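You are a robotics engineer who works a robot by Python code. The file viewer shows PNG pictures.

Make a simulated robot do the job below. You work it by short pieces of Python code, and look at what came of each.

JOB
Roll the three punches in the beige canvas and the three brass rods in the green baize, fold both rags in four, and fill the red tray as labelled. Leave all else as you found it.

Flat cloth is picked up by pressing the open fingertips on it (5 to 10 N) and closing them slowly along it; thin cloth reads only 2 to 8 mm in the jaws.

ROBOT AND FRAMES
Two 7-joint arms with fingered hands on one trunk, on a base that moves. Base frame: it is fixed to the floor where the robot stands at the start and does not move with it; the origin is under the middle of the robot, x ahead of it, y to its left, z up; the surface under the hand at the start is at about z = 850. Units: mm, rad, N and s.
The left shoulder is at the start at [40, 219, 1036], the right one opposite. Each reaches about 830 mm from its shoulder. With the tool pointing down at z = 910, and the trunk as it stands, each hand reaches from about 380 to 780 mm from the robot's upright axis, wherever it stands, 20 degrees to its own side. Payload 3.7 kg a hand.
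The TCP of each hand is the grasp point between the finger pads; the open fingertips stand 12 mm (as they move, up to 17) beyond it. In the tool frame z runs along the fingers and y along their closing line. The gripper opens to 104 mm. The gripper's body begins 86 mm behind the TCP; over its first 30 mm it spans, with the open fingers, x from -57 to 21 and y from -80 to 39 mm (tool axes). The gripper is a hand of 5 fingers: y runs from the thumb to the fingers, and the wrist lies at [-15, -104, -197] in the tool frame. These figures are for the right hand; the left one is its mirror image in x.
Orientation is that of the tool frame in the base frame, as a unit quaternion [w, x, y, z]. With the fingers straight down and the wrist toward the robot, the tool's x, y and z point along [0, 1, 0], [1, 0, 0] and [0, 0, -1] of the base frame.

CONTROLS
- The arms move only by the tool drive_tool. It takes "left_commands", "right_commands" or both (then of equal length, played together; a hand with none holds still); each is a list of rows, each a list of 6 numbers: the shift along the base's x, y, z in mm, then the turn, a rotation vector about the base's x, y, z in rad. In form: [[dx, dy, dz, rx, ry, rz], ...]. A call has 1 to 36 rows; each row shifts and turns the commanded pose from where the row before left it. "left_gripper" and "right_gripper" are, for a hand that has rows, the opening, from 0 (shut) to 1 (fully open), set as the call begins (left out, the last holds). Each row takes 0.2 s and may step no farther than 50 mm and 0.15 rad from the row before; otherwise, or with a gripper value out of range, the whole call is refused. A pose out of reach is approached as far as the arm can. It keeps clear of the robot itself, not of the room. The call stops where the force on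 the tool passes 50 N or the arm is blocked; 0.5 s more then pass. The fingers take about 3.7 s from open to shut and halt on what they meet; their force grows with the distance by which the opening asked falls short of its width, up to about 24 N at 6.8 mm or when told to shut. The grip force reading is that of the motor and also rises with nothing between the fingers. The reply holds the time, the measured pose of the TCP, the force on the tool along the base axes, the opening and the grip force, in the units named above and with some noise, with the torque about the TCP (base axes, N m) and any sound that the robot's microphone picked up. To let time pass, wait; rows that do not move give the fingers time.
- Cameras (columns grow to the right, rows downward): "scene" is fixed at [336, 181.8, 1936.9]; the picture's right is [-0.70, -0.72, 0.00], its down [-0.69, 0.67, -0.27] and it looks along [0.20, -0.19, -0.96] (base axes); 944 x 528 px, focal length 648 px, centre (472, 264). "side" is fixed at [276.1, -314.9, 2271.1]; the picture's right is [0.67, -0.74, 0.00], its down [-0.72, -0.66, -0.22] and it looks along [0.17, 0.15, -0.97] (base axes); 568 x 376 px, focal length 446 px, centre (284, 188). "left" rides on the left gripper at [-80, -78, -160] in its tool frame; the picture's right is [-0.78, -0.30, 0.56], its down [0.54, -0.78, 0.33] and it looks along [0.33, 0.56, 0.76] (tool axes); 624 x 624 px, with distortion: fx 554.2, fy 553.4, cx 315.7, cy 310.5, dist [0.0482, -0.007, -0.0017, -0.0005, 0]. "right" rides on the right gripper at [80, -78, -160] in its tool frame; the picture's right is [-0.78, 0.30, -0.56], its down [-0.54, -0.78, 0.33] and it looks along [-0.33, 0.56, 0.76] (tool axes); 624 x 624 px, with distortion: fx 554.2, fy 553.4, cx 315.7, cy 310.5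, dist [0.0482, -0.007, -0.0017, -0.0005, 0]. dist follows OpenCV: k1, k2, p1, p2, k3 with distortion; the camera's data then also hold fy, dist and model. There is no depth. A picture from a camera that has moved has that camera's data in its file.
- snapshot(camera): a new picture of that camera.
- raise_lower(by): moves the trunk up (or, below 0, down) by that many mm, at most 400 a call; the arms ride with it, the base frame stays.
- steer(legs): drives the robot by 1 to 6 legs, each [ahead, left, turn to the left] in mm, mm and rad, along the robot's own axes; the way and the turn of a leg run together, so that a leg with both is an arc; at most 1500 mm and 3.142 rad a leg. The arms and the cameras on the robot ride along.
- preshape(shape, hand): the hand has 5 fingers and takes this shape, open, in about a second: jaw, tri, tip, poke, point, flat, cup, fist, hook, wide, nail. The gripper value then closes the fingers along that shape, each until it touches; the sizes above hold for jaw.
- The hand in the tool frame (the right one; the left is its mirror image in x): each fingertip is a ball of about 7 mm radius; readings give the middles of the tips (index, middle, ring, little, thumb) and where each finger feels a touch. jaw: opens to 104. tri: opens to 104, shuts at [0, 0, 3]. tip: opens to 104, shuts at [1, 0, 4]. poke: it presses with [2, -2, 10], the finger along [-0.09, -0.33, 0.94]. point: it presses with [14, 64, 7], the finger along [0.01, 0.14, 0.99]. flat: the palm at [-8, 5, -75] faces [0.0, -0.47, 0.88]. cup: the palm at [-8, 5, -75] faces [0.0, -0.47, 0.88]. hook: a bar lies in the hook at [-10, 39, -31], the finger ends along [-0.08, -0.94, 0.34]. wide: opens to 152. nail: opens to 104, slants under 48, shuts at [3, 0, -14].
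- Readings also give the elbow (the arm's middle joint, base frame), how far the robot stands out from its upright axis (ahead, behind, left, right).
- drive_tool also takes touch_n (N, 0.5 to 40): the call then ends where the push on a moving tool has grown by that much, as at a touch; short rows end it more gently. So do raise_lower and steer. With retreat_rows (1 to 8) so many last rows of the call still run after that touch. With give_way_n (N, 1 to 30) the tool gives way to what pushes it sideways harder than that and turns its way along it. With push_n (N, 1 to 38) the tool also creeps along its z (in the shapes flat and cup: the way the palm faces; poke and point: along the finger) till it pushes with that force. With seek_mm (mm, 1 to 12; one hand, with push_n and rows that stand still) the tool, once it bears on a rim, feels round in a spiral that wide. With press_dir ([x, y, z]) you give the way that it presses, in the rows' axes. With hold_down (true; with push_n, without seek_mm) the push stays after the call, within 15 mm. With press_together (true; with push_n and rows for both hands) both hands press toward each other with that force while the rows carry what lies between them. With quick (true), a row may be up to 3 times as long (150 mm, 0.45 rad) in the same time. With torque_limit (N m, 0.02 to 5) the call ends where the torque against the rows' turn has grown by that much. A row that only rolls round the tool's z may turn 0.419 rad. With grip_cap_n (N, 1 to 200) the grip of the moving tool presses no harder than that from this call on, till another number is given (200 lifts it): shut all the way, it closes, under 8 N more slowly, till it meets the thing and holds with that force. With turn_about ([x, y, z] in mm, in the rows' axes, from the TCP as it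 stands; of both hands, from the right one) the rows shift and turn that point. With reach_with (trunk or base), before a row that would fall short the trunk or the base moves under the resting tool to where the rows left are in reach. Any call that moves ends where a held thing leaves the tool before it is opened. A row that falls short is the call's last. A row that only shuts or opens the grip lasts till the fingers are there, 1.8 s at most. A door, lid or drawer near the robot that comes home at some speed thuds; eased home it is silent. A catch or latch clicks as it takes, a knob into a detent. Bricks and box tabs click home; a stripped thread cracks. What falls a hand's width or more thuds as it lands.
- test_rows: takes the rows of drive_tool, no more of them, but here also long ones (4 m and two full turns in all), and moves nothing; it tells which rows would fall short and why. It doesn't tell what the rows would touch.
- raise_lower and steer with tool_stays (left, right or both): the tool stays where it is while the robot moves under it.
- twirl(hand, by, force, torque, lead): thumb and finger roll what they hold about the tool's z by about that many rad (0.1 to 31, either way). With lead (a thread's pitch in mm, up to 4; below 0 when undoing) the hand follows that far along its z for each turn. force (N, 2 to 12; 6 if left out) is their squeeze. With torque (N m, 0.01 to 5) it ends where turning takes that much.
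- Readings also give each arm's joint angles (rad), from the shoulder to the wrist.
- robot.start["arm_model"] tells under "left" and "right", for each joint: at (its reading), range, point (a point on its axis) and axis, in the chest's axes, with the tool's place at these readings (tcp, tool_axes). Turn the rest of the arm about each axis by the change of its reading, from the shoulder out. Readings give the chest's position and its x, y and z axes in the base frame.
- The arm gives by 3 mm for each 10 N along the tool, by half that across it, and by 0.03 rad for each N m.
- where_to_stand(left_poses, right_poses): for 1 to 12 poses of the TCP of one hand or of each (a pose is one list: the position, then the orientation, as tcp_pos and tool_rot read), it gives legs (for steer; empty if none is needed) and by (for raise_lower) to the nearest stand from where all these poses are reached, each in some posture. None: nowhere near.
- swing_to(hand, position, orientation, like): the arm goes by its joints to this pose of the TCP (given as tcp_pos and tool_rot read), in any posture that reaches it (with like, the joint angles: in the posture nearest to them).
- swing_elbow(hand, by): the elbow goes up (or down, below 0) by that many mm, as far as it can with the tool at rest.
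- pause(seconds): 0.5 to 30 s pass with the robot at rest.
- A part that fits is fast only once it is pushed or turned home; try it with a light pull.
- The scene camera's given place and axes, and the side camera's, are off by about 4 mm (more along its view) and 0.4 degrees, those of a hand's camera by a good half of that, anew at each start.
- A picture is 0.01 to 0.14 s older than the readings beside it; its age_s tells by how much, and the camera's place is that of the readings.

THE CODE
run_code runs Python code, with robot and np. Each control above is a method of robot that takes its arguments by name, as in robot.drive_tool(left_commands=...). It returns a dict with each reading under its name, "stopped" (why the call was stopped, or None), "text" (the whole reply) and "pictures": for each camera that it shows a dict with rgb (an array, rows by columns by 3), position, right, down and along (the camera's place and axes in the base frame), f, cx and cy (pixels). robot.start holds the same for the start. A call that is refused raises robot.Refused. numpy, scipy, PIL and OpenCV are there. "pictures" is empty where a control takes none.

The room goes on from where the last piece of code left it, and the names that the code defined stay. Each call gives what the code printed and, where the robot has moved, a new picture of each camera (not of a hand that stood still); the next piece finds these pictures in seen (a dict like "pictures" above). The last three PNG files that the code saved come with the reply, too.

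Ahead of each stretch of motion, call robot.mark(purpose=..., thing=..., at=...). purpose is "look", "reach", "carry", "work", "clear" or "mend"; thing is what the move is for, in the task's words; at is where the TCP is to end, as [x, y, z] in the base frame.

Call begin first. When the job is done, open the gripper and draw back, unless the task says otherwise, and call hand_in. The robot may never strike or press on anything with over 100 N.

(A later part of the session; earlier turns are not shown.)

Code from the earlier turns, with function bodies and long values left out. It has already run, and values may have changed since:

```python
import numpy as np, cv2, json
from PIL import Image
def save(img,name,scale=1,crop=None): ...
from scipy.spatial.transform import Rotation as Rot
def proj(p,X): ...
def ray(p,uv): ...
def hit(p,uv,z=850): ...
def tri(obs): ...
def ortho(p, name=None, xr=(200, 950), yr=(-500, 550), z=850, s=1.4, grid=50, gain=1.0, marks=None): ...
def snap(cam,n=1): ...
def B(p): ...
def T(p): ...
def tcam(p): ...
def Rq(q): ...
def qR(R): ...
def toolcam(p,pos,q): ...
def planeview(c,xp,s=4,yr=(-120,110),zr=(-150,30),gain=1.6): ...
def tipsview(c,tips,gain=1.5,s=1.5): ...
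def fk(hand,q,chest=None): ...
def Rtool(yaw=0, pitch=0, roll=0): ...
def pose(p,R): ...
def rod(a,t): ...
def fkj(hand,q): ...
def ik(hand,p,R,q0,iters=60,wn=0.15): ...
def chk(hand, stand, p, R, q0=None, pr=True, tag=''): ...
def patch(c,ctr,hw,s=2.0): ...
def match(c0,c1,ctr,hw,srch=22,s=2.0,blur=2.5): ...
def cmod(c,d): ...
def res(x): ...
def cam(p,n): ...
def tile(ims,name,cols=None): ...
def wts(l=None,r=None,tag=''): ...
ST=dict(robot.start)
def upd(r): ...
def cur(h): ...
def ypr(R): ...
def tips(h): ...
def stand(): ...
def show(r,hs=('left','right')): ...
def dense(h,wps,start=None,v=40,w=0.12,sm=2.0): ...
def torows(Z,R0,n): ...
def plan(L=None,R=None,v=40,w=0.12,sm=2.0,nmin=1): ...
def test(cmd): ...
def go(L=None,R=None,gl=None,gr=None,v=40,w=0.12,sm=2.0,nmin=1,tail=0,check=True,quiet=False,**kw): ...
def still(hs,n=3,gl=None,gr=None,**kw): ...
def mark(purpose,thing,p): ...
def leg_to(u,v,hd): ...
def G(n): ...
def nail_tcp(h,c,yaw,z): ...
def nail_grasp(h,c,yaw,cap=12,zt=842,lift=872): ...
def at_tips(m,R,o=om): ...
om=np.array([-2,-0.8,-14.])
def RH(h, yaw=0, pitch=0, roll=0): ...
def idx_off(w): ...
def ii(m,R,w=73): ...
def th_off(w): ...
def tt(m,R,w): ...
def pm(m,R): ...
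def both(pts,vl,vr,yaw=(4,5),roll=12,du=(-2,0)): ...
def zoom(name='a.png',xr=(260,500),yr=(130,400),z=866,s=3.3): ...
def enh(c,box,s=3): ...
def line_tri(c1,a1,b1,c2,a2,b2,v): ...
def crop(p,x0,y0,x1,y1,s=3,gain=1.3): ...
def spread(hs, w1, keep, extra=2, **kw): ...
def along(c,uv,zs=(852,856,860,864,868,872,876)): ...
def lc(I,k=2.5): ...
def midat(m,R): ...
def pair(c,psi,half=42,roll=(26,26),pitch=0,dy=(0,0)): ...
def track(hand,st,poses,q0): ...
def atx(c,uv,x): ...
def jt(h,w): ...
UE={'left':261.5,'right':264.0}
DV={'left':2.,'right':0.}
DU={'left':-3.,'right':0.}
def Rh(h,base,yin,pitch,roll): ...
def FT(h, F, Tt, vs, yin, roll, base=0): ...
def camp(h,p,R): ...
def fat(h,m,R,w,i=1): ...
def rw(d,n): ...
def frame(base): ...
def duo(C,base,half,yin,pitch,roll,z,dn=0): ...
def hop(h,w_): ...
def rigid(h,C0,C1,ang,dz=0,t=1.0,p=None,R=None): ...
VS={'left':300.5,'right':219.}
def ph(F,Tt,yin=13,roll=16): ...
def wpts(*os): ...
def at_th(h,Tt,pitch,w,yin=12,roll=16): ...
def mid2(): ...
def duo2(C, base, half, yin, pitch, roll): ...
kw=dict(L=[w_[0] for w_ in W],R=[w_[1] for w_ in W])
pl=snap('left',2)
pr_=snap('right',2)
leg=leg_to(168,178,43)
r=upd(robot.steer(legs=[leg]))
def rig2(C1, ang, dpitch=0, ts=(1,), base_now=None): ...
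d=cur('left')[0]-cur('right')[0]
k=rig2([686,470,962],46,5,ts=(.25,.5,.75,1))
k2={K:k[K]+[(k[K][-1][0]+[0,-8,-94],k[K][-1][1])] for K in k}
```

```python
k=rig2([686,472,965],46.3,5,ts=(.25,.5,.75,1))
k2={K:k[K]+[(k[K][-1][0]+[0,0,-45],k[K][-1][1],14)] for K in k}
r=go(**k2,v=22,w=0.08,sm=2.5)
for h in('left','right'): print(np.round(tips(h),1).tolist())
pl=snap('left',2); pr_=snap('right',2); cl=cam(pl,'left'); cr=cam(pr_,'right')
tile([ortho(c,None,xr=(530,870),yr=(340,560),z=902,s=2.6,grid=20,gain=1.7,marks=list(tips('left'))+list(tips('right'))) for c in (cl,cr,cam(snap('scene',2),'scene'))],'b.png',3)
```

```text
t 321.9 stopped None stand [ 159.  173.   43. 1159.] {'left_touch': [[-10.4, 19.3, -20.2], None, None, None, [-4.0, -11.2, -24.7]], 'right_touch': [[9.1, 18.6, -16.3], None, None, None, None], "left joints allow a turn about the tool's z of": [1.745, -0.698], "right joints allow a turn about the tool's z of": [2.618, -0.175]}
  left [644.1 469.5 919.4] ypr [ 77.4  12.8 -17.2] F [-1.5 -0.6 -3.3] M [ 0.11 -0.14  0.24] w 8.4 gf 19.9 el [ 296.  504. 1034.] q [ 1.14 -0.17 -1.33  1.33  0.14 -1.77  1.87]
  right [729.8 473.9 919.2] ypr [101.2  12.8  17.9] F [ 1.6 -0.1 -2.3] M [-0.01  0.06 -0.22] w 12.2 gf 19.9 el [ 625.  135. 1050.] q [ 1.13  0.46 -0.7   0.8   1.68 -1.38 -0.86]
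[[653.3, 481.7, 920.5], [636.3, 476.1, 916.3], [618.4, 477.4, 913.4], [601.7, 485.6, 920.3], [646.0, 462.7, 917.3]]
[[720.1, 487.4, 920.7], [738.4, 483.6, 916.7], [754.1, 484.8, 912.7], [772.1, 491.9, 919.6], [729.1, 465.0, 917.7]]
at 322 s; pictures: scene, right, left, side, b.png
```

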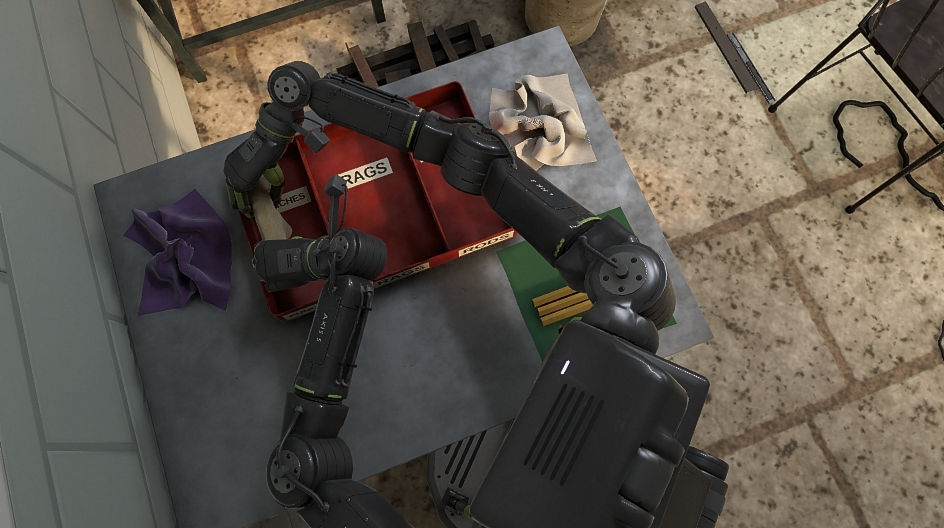

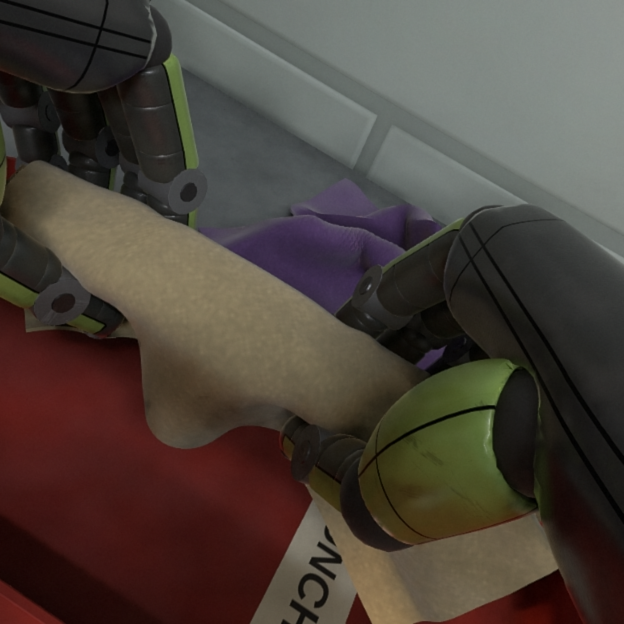

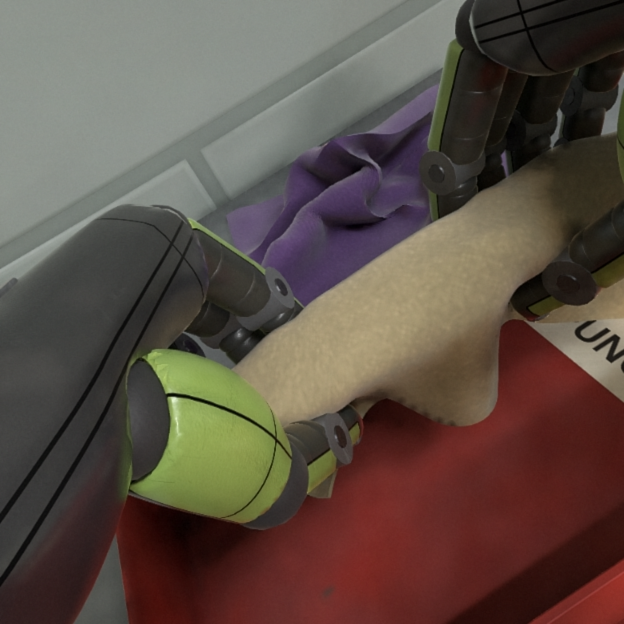

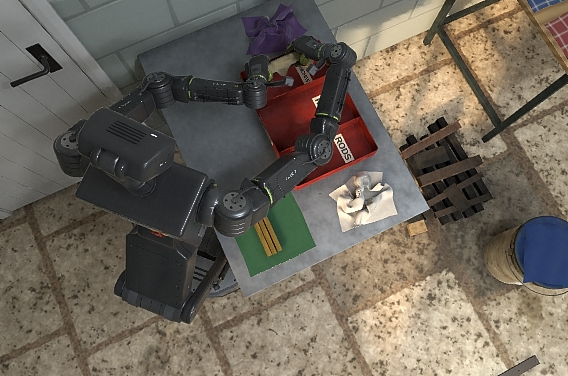

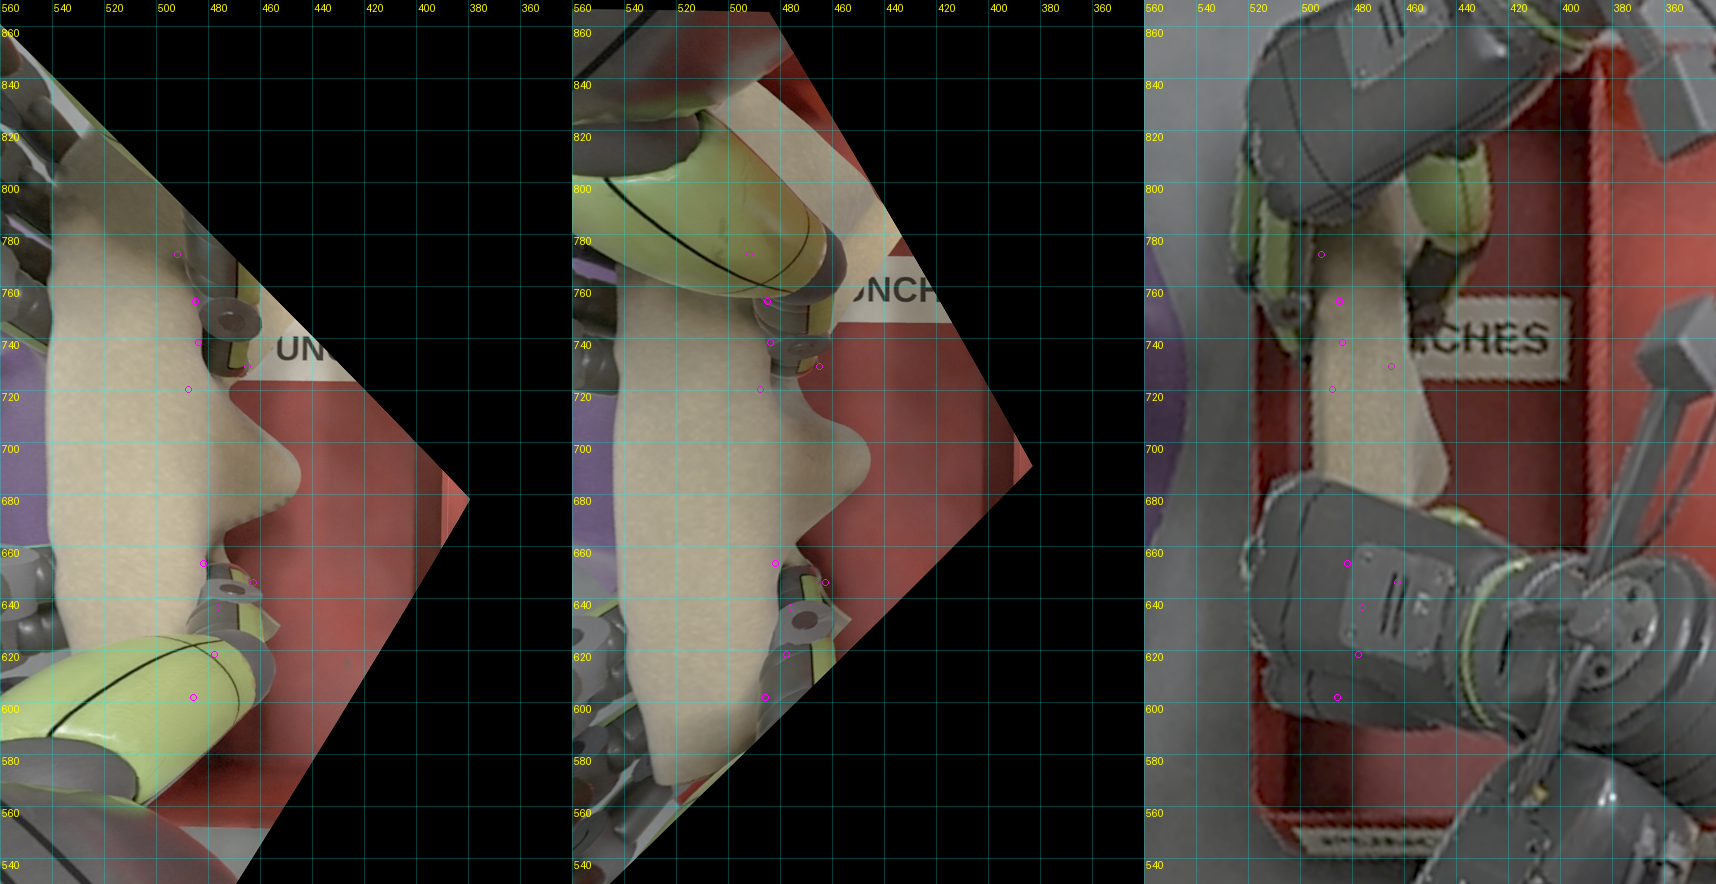

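```python
print(om, VS, UE, DU, DV)
for h in('left','right'): print(h,np.round(cur(h)[0],1)); print(np.round(tips(h),1))
zoom('a.png',xr=(530,880),yr=(340,600),z=900,s=2.6)
tile([Image.fromarray(snap(c)['rgb']) for c in('left','right')],'b.png',2)
```

```text
[ -2.   -0.8 -14. ] {'left': 300.5, 'right': 219.0} {'left': 261.5, 'right': 264.0} {'left': -3.0, 'right': 0.0} {'left': 2.0, 'right': 0.0}
left [644.1 469.5 919.4]
[[653.3 481.7 920.5]
 [636.3 476.1 916.3]
 [618.4 477.4 913.4]
 [601.7 485.6 920.3]
 [646.  462.7 917.3]]
right [729.8 473.9 919.2]
[[720.1 487.4 920.7]
 [738.4 483.6 916.7]
 [754.1 484.8 912.7]
 [772.1 491.9 919.6]
 [729.1 465.  917.7]]
at 322 s; pictures: a.png, b.png
```

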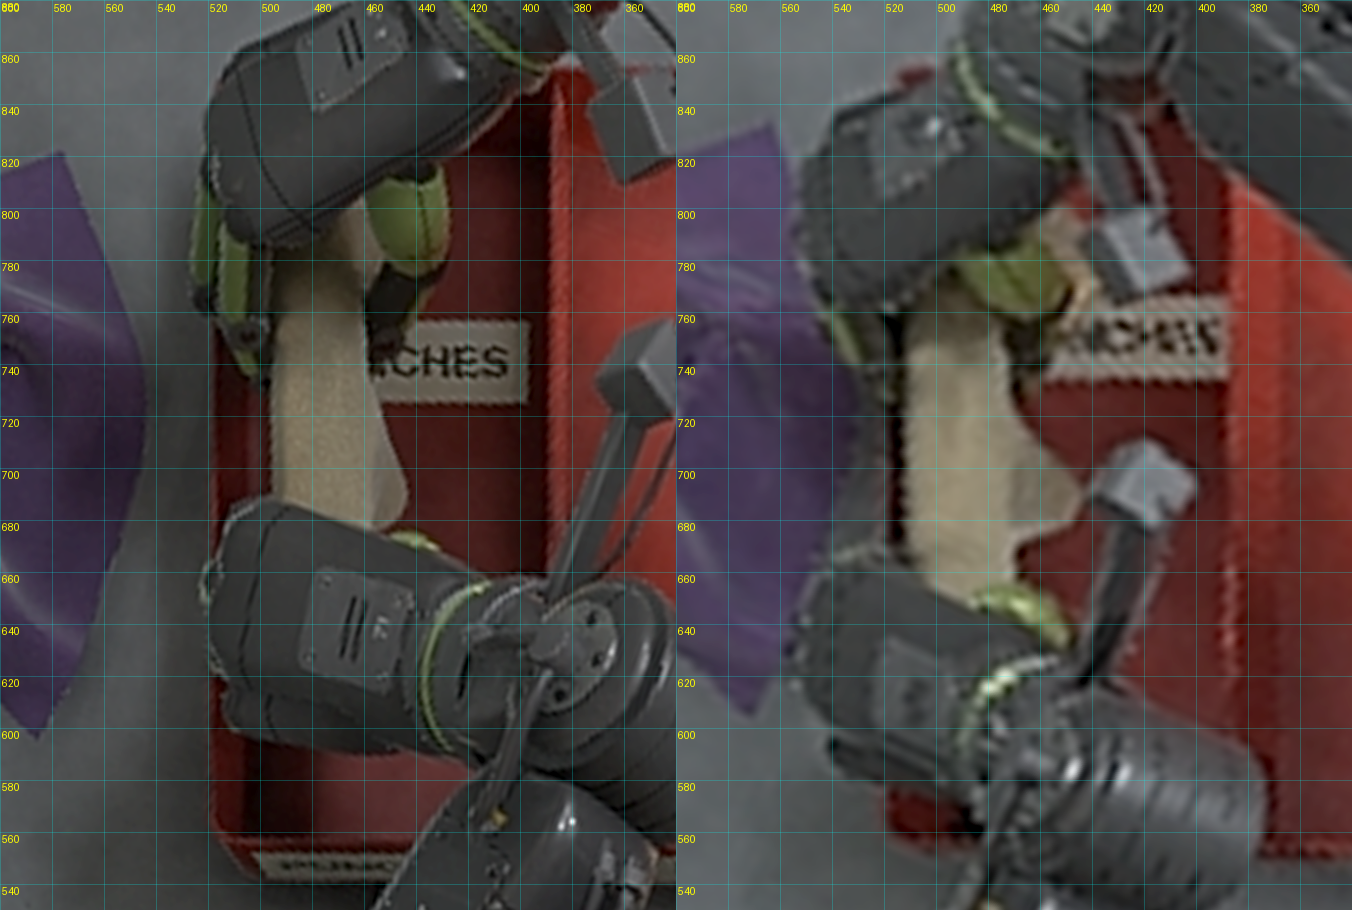

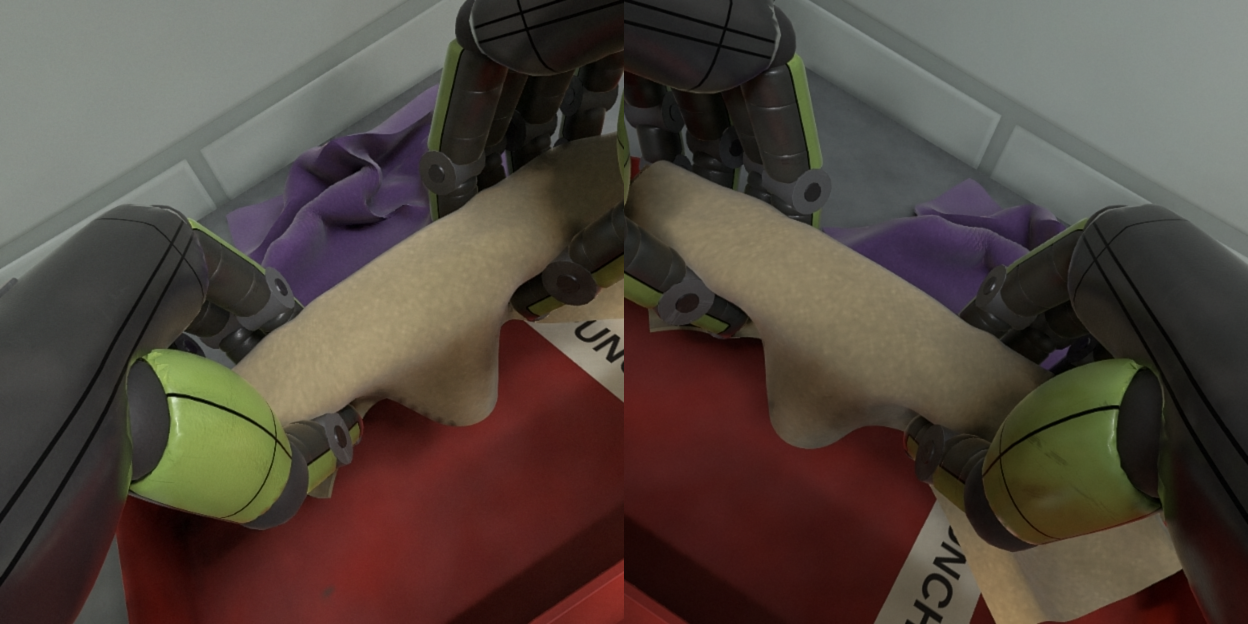

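```python
C=(cur('left')[0]+cur('right')[0])/2; print(C)
mark('carry','canvas roll with punches',[C[0],458,868])
a=rig2([C[0],C[1]+1,897],0); b=rig2([C[0],465,880],0); c=rig2([C[0],459,874],0)
r=go(L=[a['L'][0]+(10,),b['L'][0]+(8,),c['L'][0]+(6,)],R=[a['R'][0]+(10,),b['R'][0]+(8,),c['R'][0]+(6,)],sm=1.5)
for h in('left','right'): print(np.round(tips(h),1))
```

```text
[686.9556283  471.67483477 919.3       ]
t 323.9 stopped None stand [ 159.  173.   43. 1159.] {'left_touch': [[-9.8, 19.2, -19.4], None, None, None, [-5.0, -10.4, -24.3]], 'right_touch': [[9.3, 19.4, -15.7], None, None, None, None], "left joints allow a turn about the tool's z of": [2.094, -0.524], "right joints allow a turn about the tool's z of": [2.793, -0.175]}
  left [644.7 457.2 874.6] ypr [ 77.2  12.9 -17.2] F [-1.5 -0.2 -3.4] M [ 0.09 -0.17  0.22] w 8.4 gf 20.4 el [ 300.  505. 1046.] q [ 1.19 -0.18 -1.54  1.27  0.28 -1.69  2.06]
  right [730.3 461.8 873.9] ypr [101.2  12.8  17.9] F [ 1.6 -0.2 -2.5] M [ 0.02  0.11 -0.19] w 12.2 gf 19.9 el [ 620.  128. 1031.] q [ 1.06  0.46 -0.69  0.77  1.69 -1.35 -0.94]
[[654.  469.4 875.7]
 [636.9 463.8 871.5]
 [620.3 466.6 868.5]
 [602.4 473.5 875.5]
 [646.5 450.4 872.5]]
[[720.6 475.3 875.4]
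 [738.8 469.8 871.6]
 [754.5 472.6 867.4]
 [772.5 479.7 874.3]
 [729.  452.1 872.3]]
at 324 s; pictures: scene, right, left, side
```

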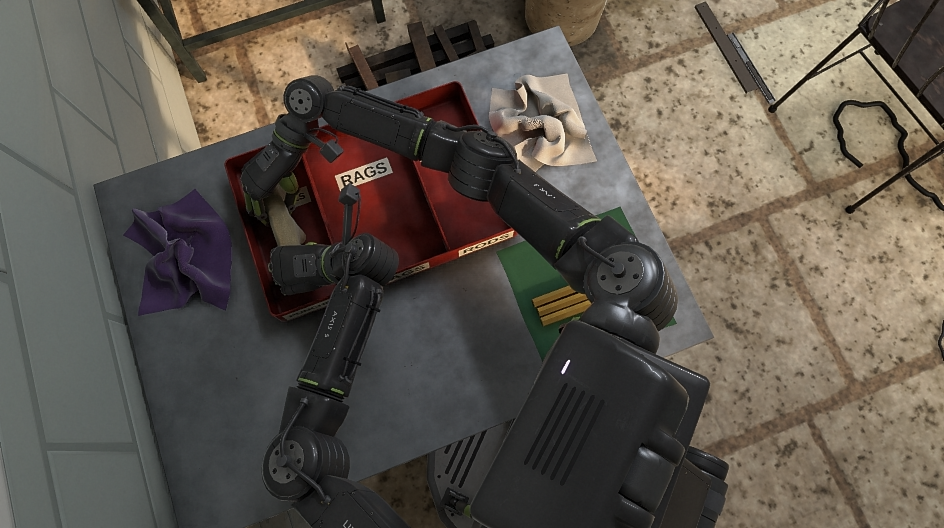

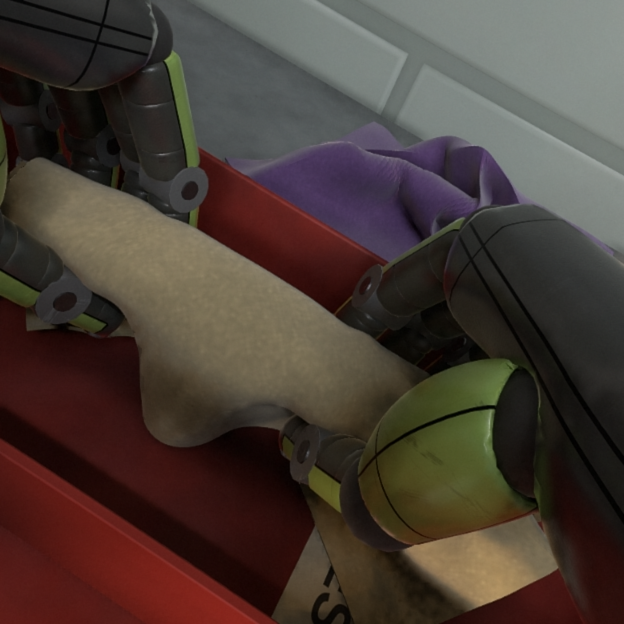

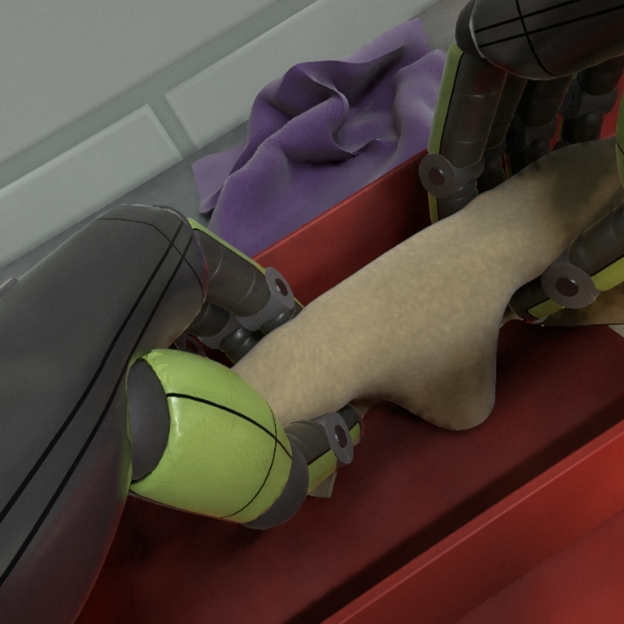

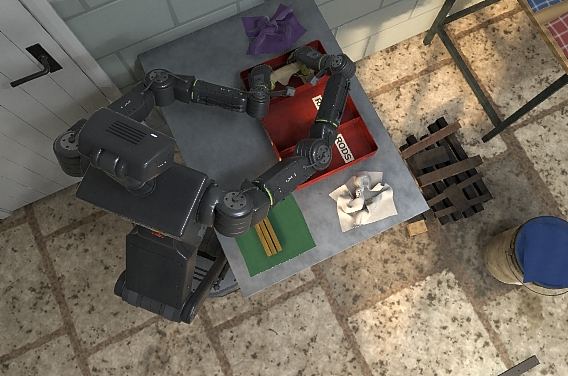

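```python
for h in('left','right'): print(h,np.round(cur(h)[0],1))
r=upd(robot.drive_tool(left_commands=rw([0,0,-8],4),right_commands=rw([0,0,-8],4),touch_n=3)); show(r)
for h in('left','right'): print(np.round(tips(h),1))
```

```text
left [644.7 457.2 874.6]
right [730.3 461.8 873.9]
t 325.5 stopped stopped in row 4 (left hand): the force on the tool changed by as much as was asked; the commanded pose now lies on the row's line, as far along as the tool got stand [ 159.  173.   43. 1159.] {'left_touch': [[-10.0, 19.1, -19.9], None, [31.8, -0.2, 7.0], None, [-3.4, -10.9, -24.2]], 'right_touch': [[10.0, 19.0, -16.0], None, [-31.1, 1.2, 6.1], None, None], "left joints allow a turn about the tool's z of": [2.094, -0.524], "right joints allow a turn about the tool's z of": [2.793, -0.175], 'stopped in row 4 (left hand)': "the force on the tool changed by as much as was asked; the commanded pose now lies on the row's line, as far along as the tool got"}
  left [644.5 456.8 868.9] ypr [ 77.2  12.8 -17. ] F [-0.2 -0.1 -2.6] M [ 0.15 -0.07  0.25] w 8.4 gf 20.0 el [ 300.  503. 1043.] q [ 1.18 -0.18 -1.55  1.26  0.27 -1.68  2.06]
  right [730.4 461.7 866.9] ypr [101.5  12.6  17.7] F [-0.  -0.4 -1.5] M [ 0.07  0.08 -0.21] w 12.2 gf 20.0 el [ 618.  130. 1030.] q [ 1.06  0.45 -0.69  0.74  1.69 -1.35 -0.97]
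[[653.8 469.  870. ]
 [636.7 463.4 865.9]
 [620.1 466.2 862.9]
 [602.2 473.  870. ]
 [646.4 450.  866.8]]
[[720.6 475.2 868.3]
 [738.9 469.8 864.6]
 [755.3 471.2 861.2]
 [772.6 479.9 867.4]
 [729.2 452.  865.3]]
at 326 s; pictures: scene, right, left, side
```

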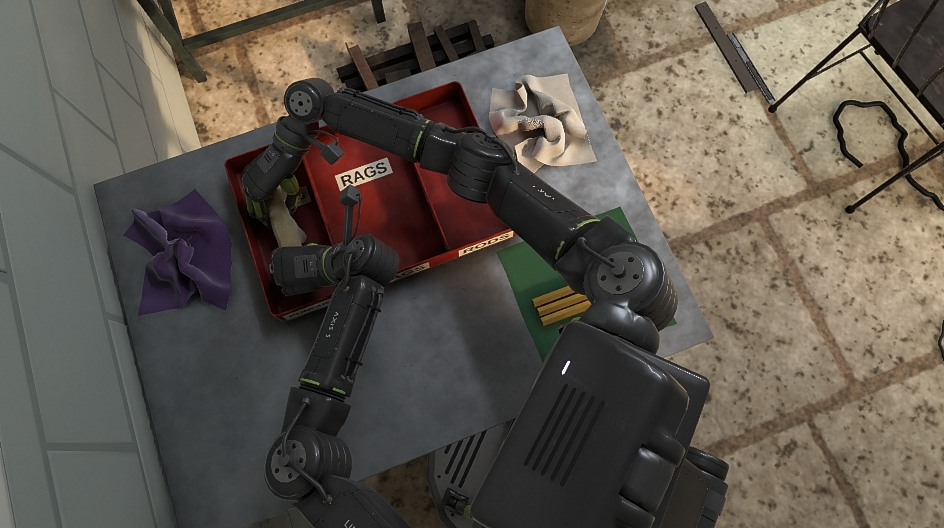

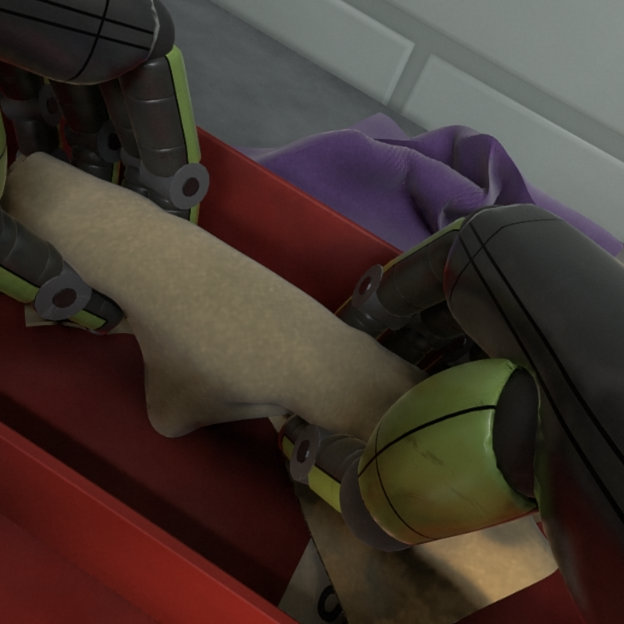

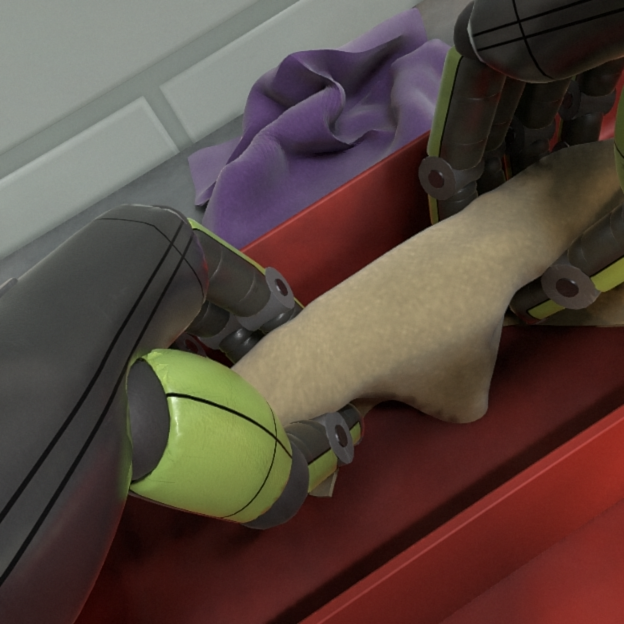

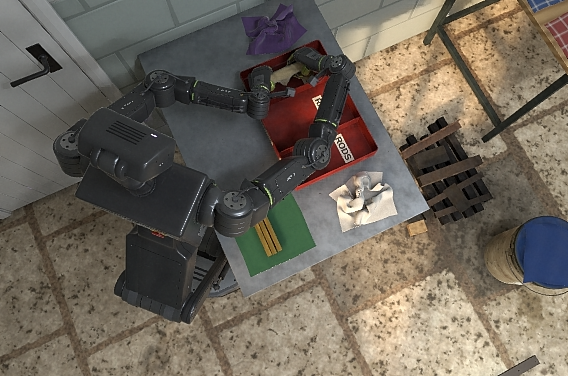

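```python
C=(cur('left')[0]+cur('right')[0])/2
mark('clear','canvas roll with punches',[C[0],C[1],C[2]+2])
r=upd(robot.drive_tool(left_commands=rw([0,0,0.5],1)+rw([0,0,0],6),right_commands=rw([0,0,2],1)+rw([0,0,0],6),left_gripper=38/104,right_gripper=38/104)); show(r)
for h in('left','right'): print(np.round(tips(h),1))
```

```text
t 327.5 stopped None stand [ 159.  173.   43. 1159.] {'left_mean force': [0.23, -0.14, 2.09], 'right_mean force': [0.04, -0.21, 2.18], "left joints allow a turn about the tool's z of": [2.094, -0.524], "right joints allow a turn about the tool's z of": [2.793, -0.175]}
  left [644.3 456.6 871.4] ypr [ 77.2  12.9 -17.1] F [ 0.6 -0.2  2.9] M [ 0.2  -0.06  0.09] w 32.2 gf 3.0 el [ 301.  503. 1044.] q [ 1.18 -0.18 -1.54  1.26  0.27 -1.68  2.06]
  right [729.8 460.9 871.3] ypr [101.8  12.9  17.4] F [ 0.4 -0.   4. ] M [ 0.12  0.   -0.02] w 32.5 gf 3.9 el [ 619.  130. 1031.] q [ 1.06  0.46 -0.69  0.75  1.69 -1.35 -0.96]
[[656.4 477.2 875.5]
 [639.9 482.4 870. ]
 [623.4 482.9 868.8]
 [605.5 486.8 876.5]
 [641.7 437.9 866.2]]
[[718.5 479.6 875.4]
 [734.  487.4 871.3]
 [751.  489.6 867.2]
 [768.3 490.7 876.6]
 [731.4 445.4 867.7]]
at 328 s; pictures: scene, right, left, side
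```

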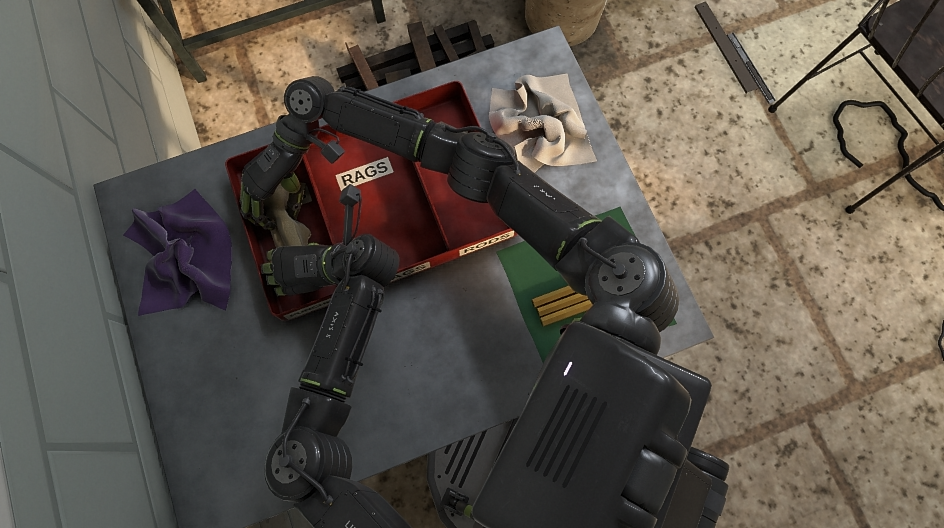

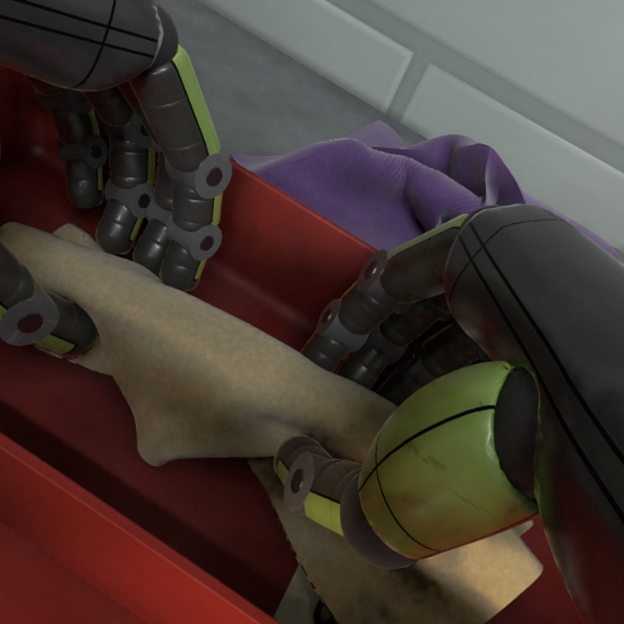

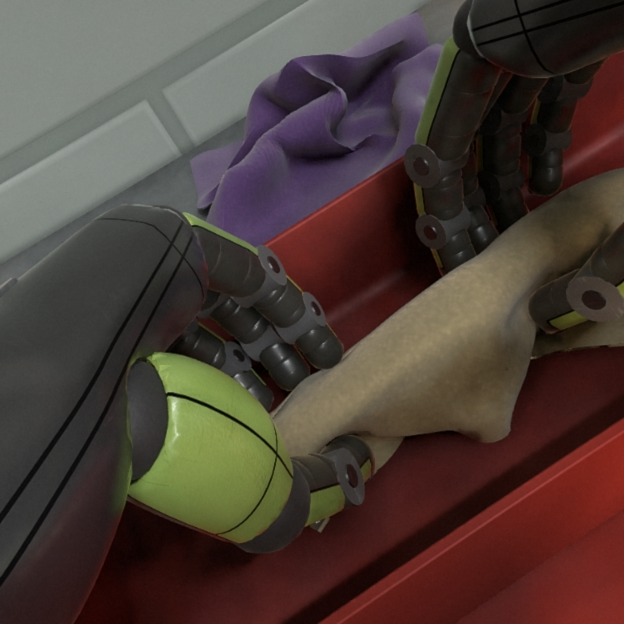

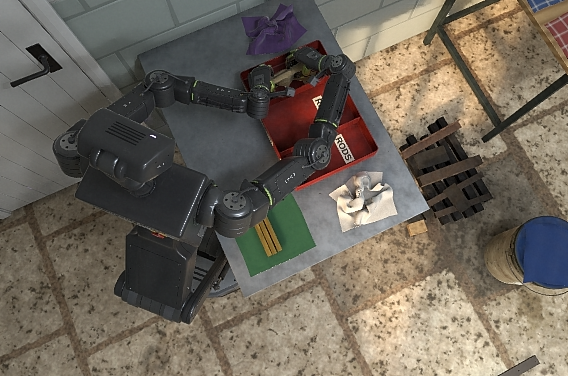

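```python
C=(cur('left')[0]+cur('right')[0])/2
mark('clear','canvas roll with punches',[C[0],C[1]-8,965])
a=rig2([C[0],C[1],C[2]+30],0); b=rig2([C[0],C[1]-8,965],0)
r=go(L=[a['L'][0]+(10,),b['L'][0]+(25,)],R=[a['R'][0]+(10,),b['R'][0]+(25,)],sm=1.5)
zoom('a.png',xr=(530,880),yr=(340,600),z=865,s=2.6)
```

```text
t 330.2 stopped None stand [ 159.  173.   43. 1159.] {"left joints allow a turn about the tool's z of": [1.745, -0.698], "right joints allow a turn about the tool's z of": [2.793, -0.349]}
  left [642.6 450.5 963.2] ypr [ 77.4  12.9 -17.3] F [ 0.3 -0.1 -1. ] M [ 0.1  -0.04  0.06] w 36.8 gf 0.1 el [ 314.  517. 1111.] q [ 1.41 -0.18 -1.52  1.36  0.49 -1.8   2.06]
  right [727.7 453.9 962.6] ypr [101.6  12.7  17.6] F [ 0.1 -0.3  0.1] M [ 0.01  0.   -0.01] w 37.8 gf 0.0 el [ 635.  114. 1058.] q [ 1.15  0.53 -0.67  0.94  1.69 -1.44 -0.75]
at 330 s; pictures: scene, right, left, side, a.png
```

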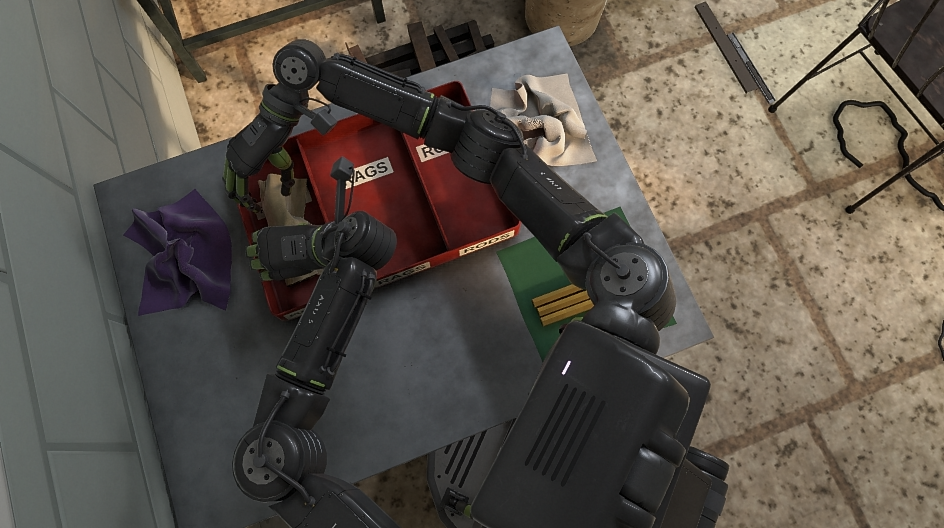

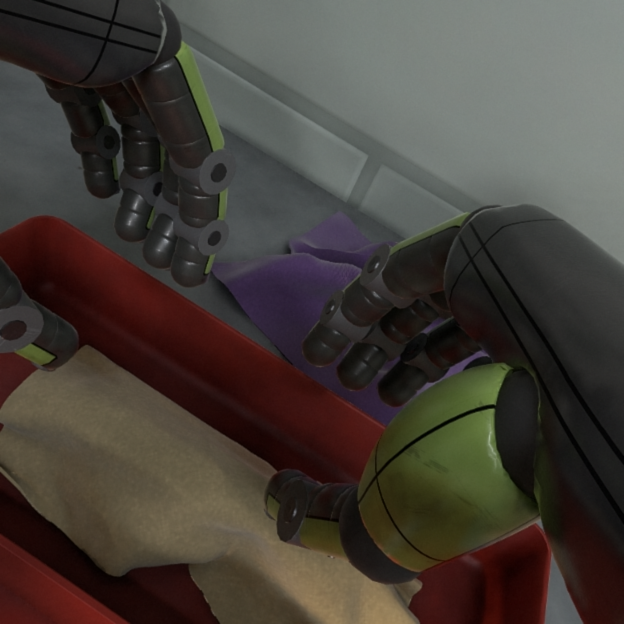

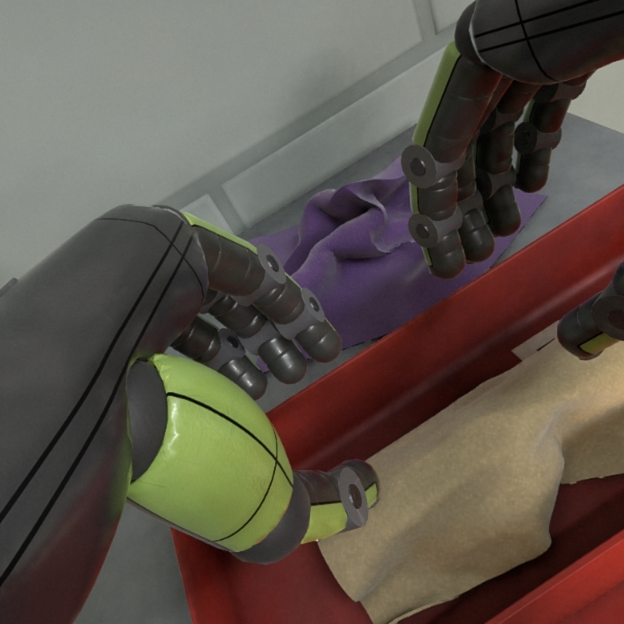

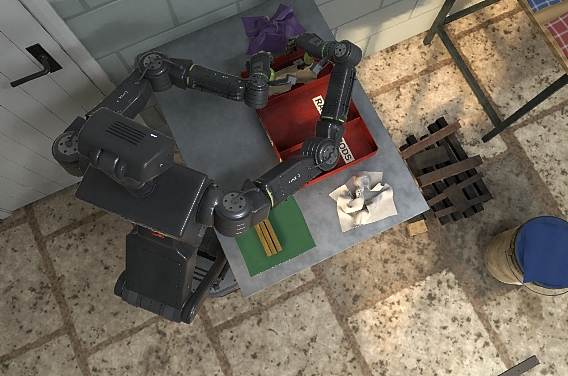

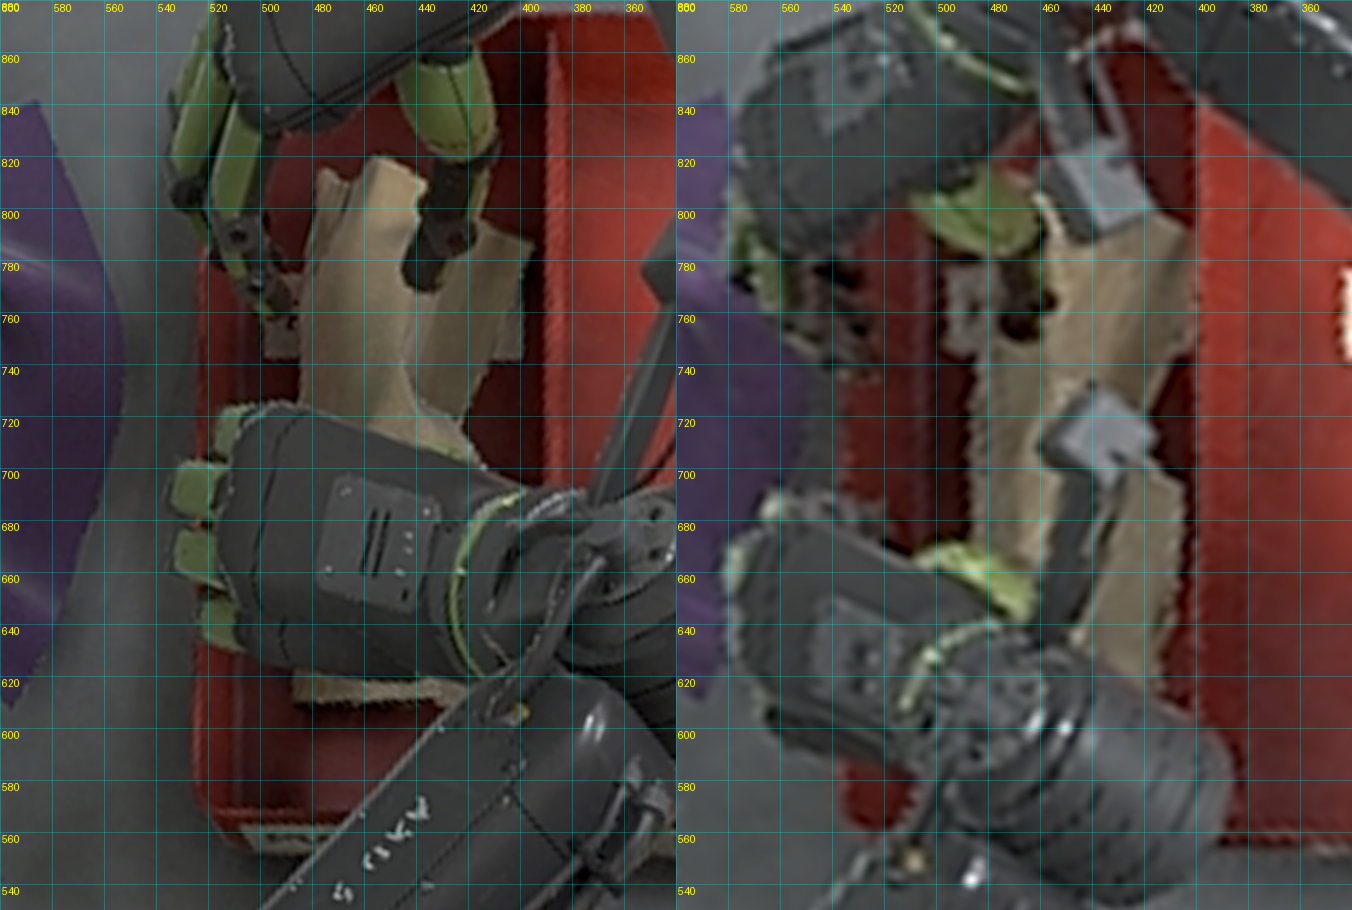

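```python
PL_=snap('left',2); PR_=snap('right',2)
tile([ortho(cam(p,n),None,xr=(560,850),yr=(370,530),z=z,s=2.6,grid=20,gain=1.3) for z in(856,) for p,n in((PL_,'left'),(PR_,'right'))]+[ortho(cam(snap('scene',3),'scene'),None,xr=(560,850),yr=(370,530),z=856,s=2.6,grid=20,gain=1.3)],'a.png',3)
tile([crop(PL_,280,300,624,624,2.2,1.5),crop(PR_,0,300,440,624,2.2,1.5)],'b.png',2)
```

```text
at 330 s; pictures: a.png, b.png
```

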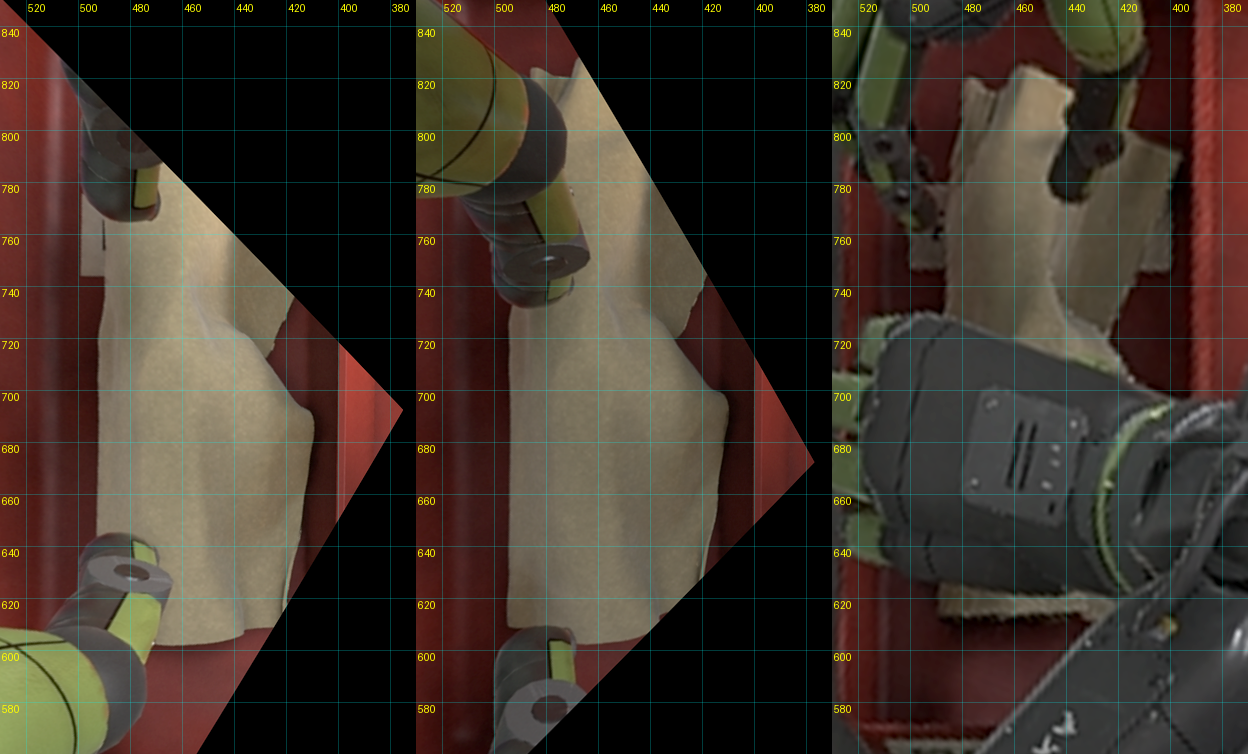

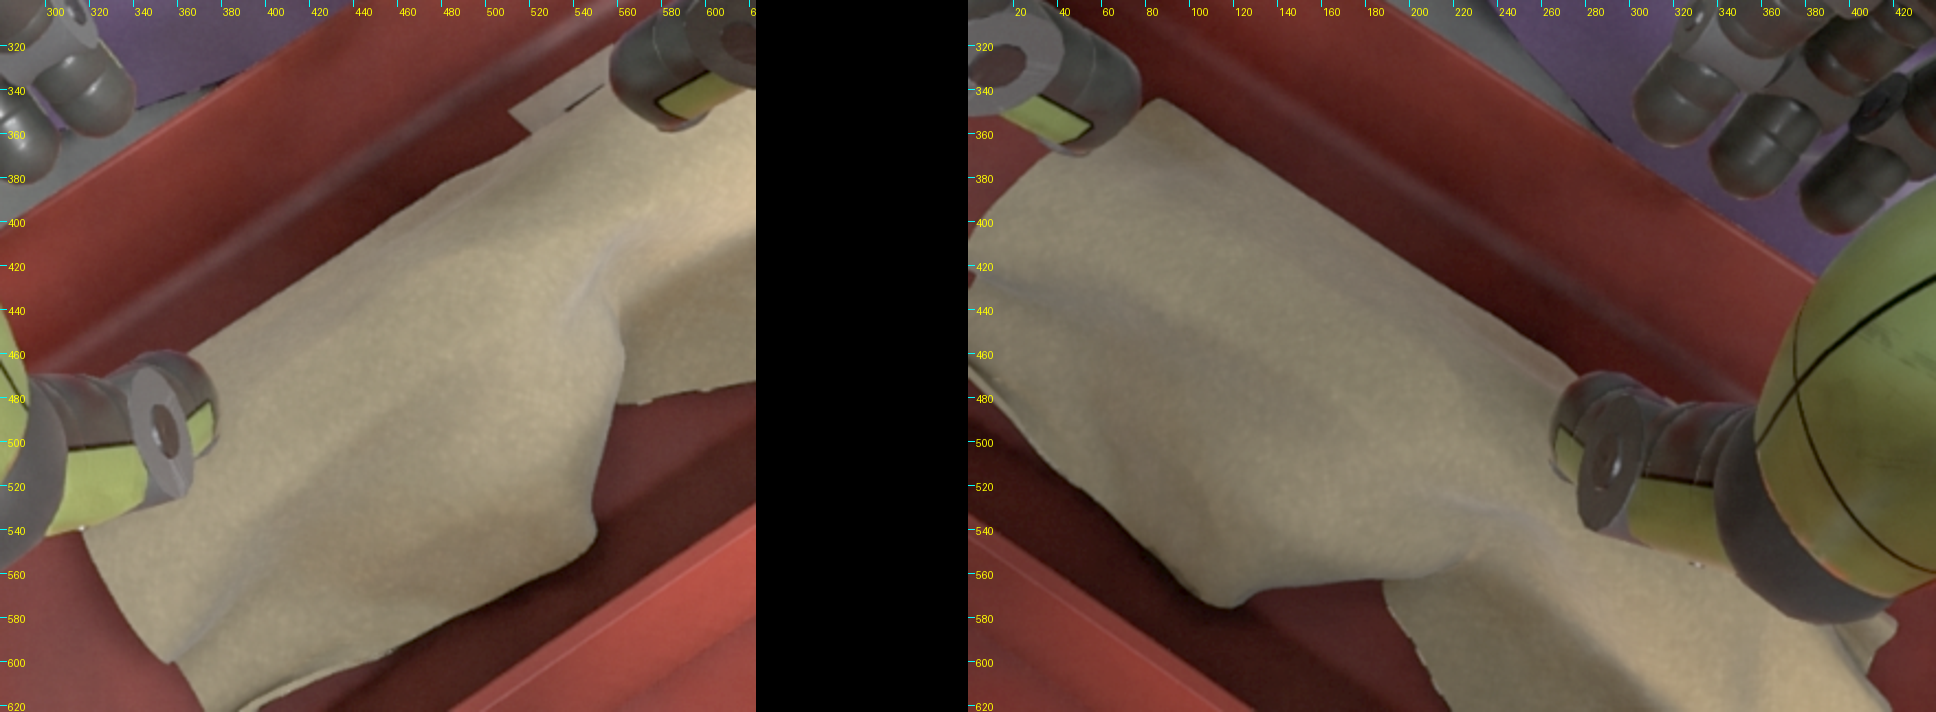

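```python
RLt=Rh('left',90,7,14,10); RRt=Rh('right',90,7,14,10)
pL=np.array([650,455,886.]); pR=np.array([762,457,886.])
for h,p,R in(('left',pL,RLt),('right',pR,RRt)):
    print(np.round(jt(h,0)@R.T+p,1),'cam',np.round(camp(h,p,R)))
mark('reach','canvas roll with punches',(pL+pR)/2)
r=go(L=[(pL+[0,0,30],RLt,18),(pL,RLt,14)],R=[(pR+[0,0,30],RRt,18),(pR,RRt,14)],gl=0,gr=0,sm=1.5,nmin=8)
r=upd(robot.drive_tool(left_commands=rw([0,0,-10],5),right_commands=rw([0,0,-10],5),touch_n=1.5)); show(r)
for h in('left','right'): print(np.round(tips(h),1))
```

```text
[[657.5 461.6 884.9]
 [641.4 464.3 882.3]
 [623.7 467.2 883.2]
 [607.2 467.  892.2]
 [649.6 447.9 881.5]] cam [ 686.  332. 1033.]
[[754.5 463.6 884.9]
 [770.6 466.3 882.3]
 [788.3 469.2 883.2]
 [804.8 469.  892.2]
 [762.4 449.9 881.5]] cam [ 726.  334. 1033.]
t 332.9 stopped None stand [ 159.  173.   43. 1160.] {"left joints allow a turn about the tool's z of": [1.92, 0.0], "right joints allow a turn about the tool's z of": [2.269, -0.349]}
  left [649.2 454.6 886.9] ypr [83.1 14.1 -9.9] F [ 0.4 -0.4 -1.1] M [ 0.13 -0.01  0.06] w 0.0 gf 19.9 el [ 330.  466. 1082.] q [ 1.3  -0.34 -1.62  1.02  0.47 -1.76  2.06]
  right [761.6 457.3 887.1] ypr [97.1 14.  10. ] F [-0.2 -0.4  0.1] M [ 0.03 -0.02 -0.03] w 0.0 gf 20.3 el [ 623.  103. 1026.] q [ 1.01  0.53 -0.65  0.92  1.61 -1.23 -0.89]
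t 334.5 stopped stopped in row 5 (left hand): the force on the tool changed by as much as was asked; the commanded pose now lies on the row's line, as far along as the tool got stand [ 159.  173.   43. 1160.] {"left joints allow a turn about the tool's z of": [1.92, 0.0], "right joints allow a turn about the tool's z of": [2.094, -0.349], 'stopped in row 5 (left hand)': "the force on the tool changed by as much as was asked; the commanded pose now lies on the row's line, as far along as the tool got"}
  left [649.7 454.7 882.3] ypr [83.  14.1 -9.8] F [-0.1  0.1  0. ] M [ 0.1  -0.    0.03] w 0.0 gf 20.5 el [ 330.  464. 1079.] q [ 1.3  -0.34 -1.62  1.    0.46 -1.75  2.06]
  right [761.5 457.3 881.2] ypr [97.1 14.2 10. ] F [ 0.6 -0.5  1.5] M [ 0.   -0.01  0.  ] w 0.0 gf 20.5 el [ 622.  105. 1024.] q [ 1.01  0.52 -0.65  0.9   1.61 -1.22 -0.9 ]
[[656.6 457.4 880.3]
 [639.2 458.5 876.6]
 [623.3 460.  877.4]
 [606.2 460.6 887.5]
 [648.2 453.9 879.1]]
[[753.3 461.3 879.4]
 [768.1 459.2 875.5]
 [789.  461.9 875.4]
 [804.9 464.1 885.9]
 [759.7 456.3 879.3]]
at 335 s; pictures: scene, right, left, side
```

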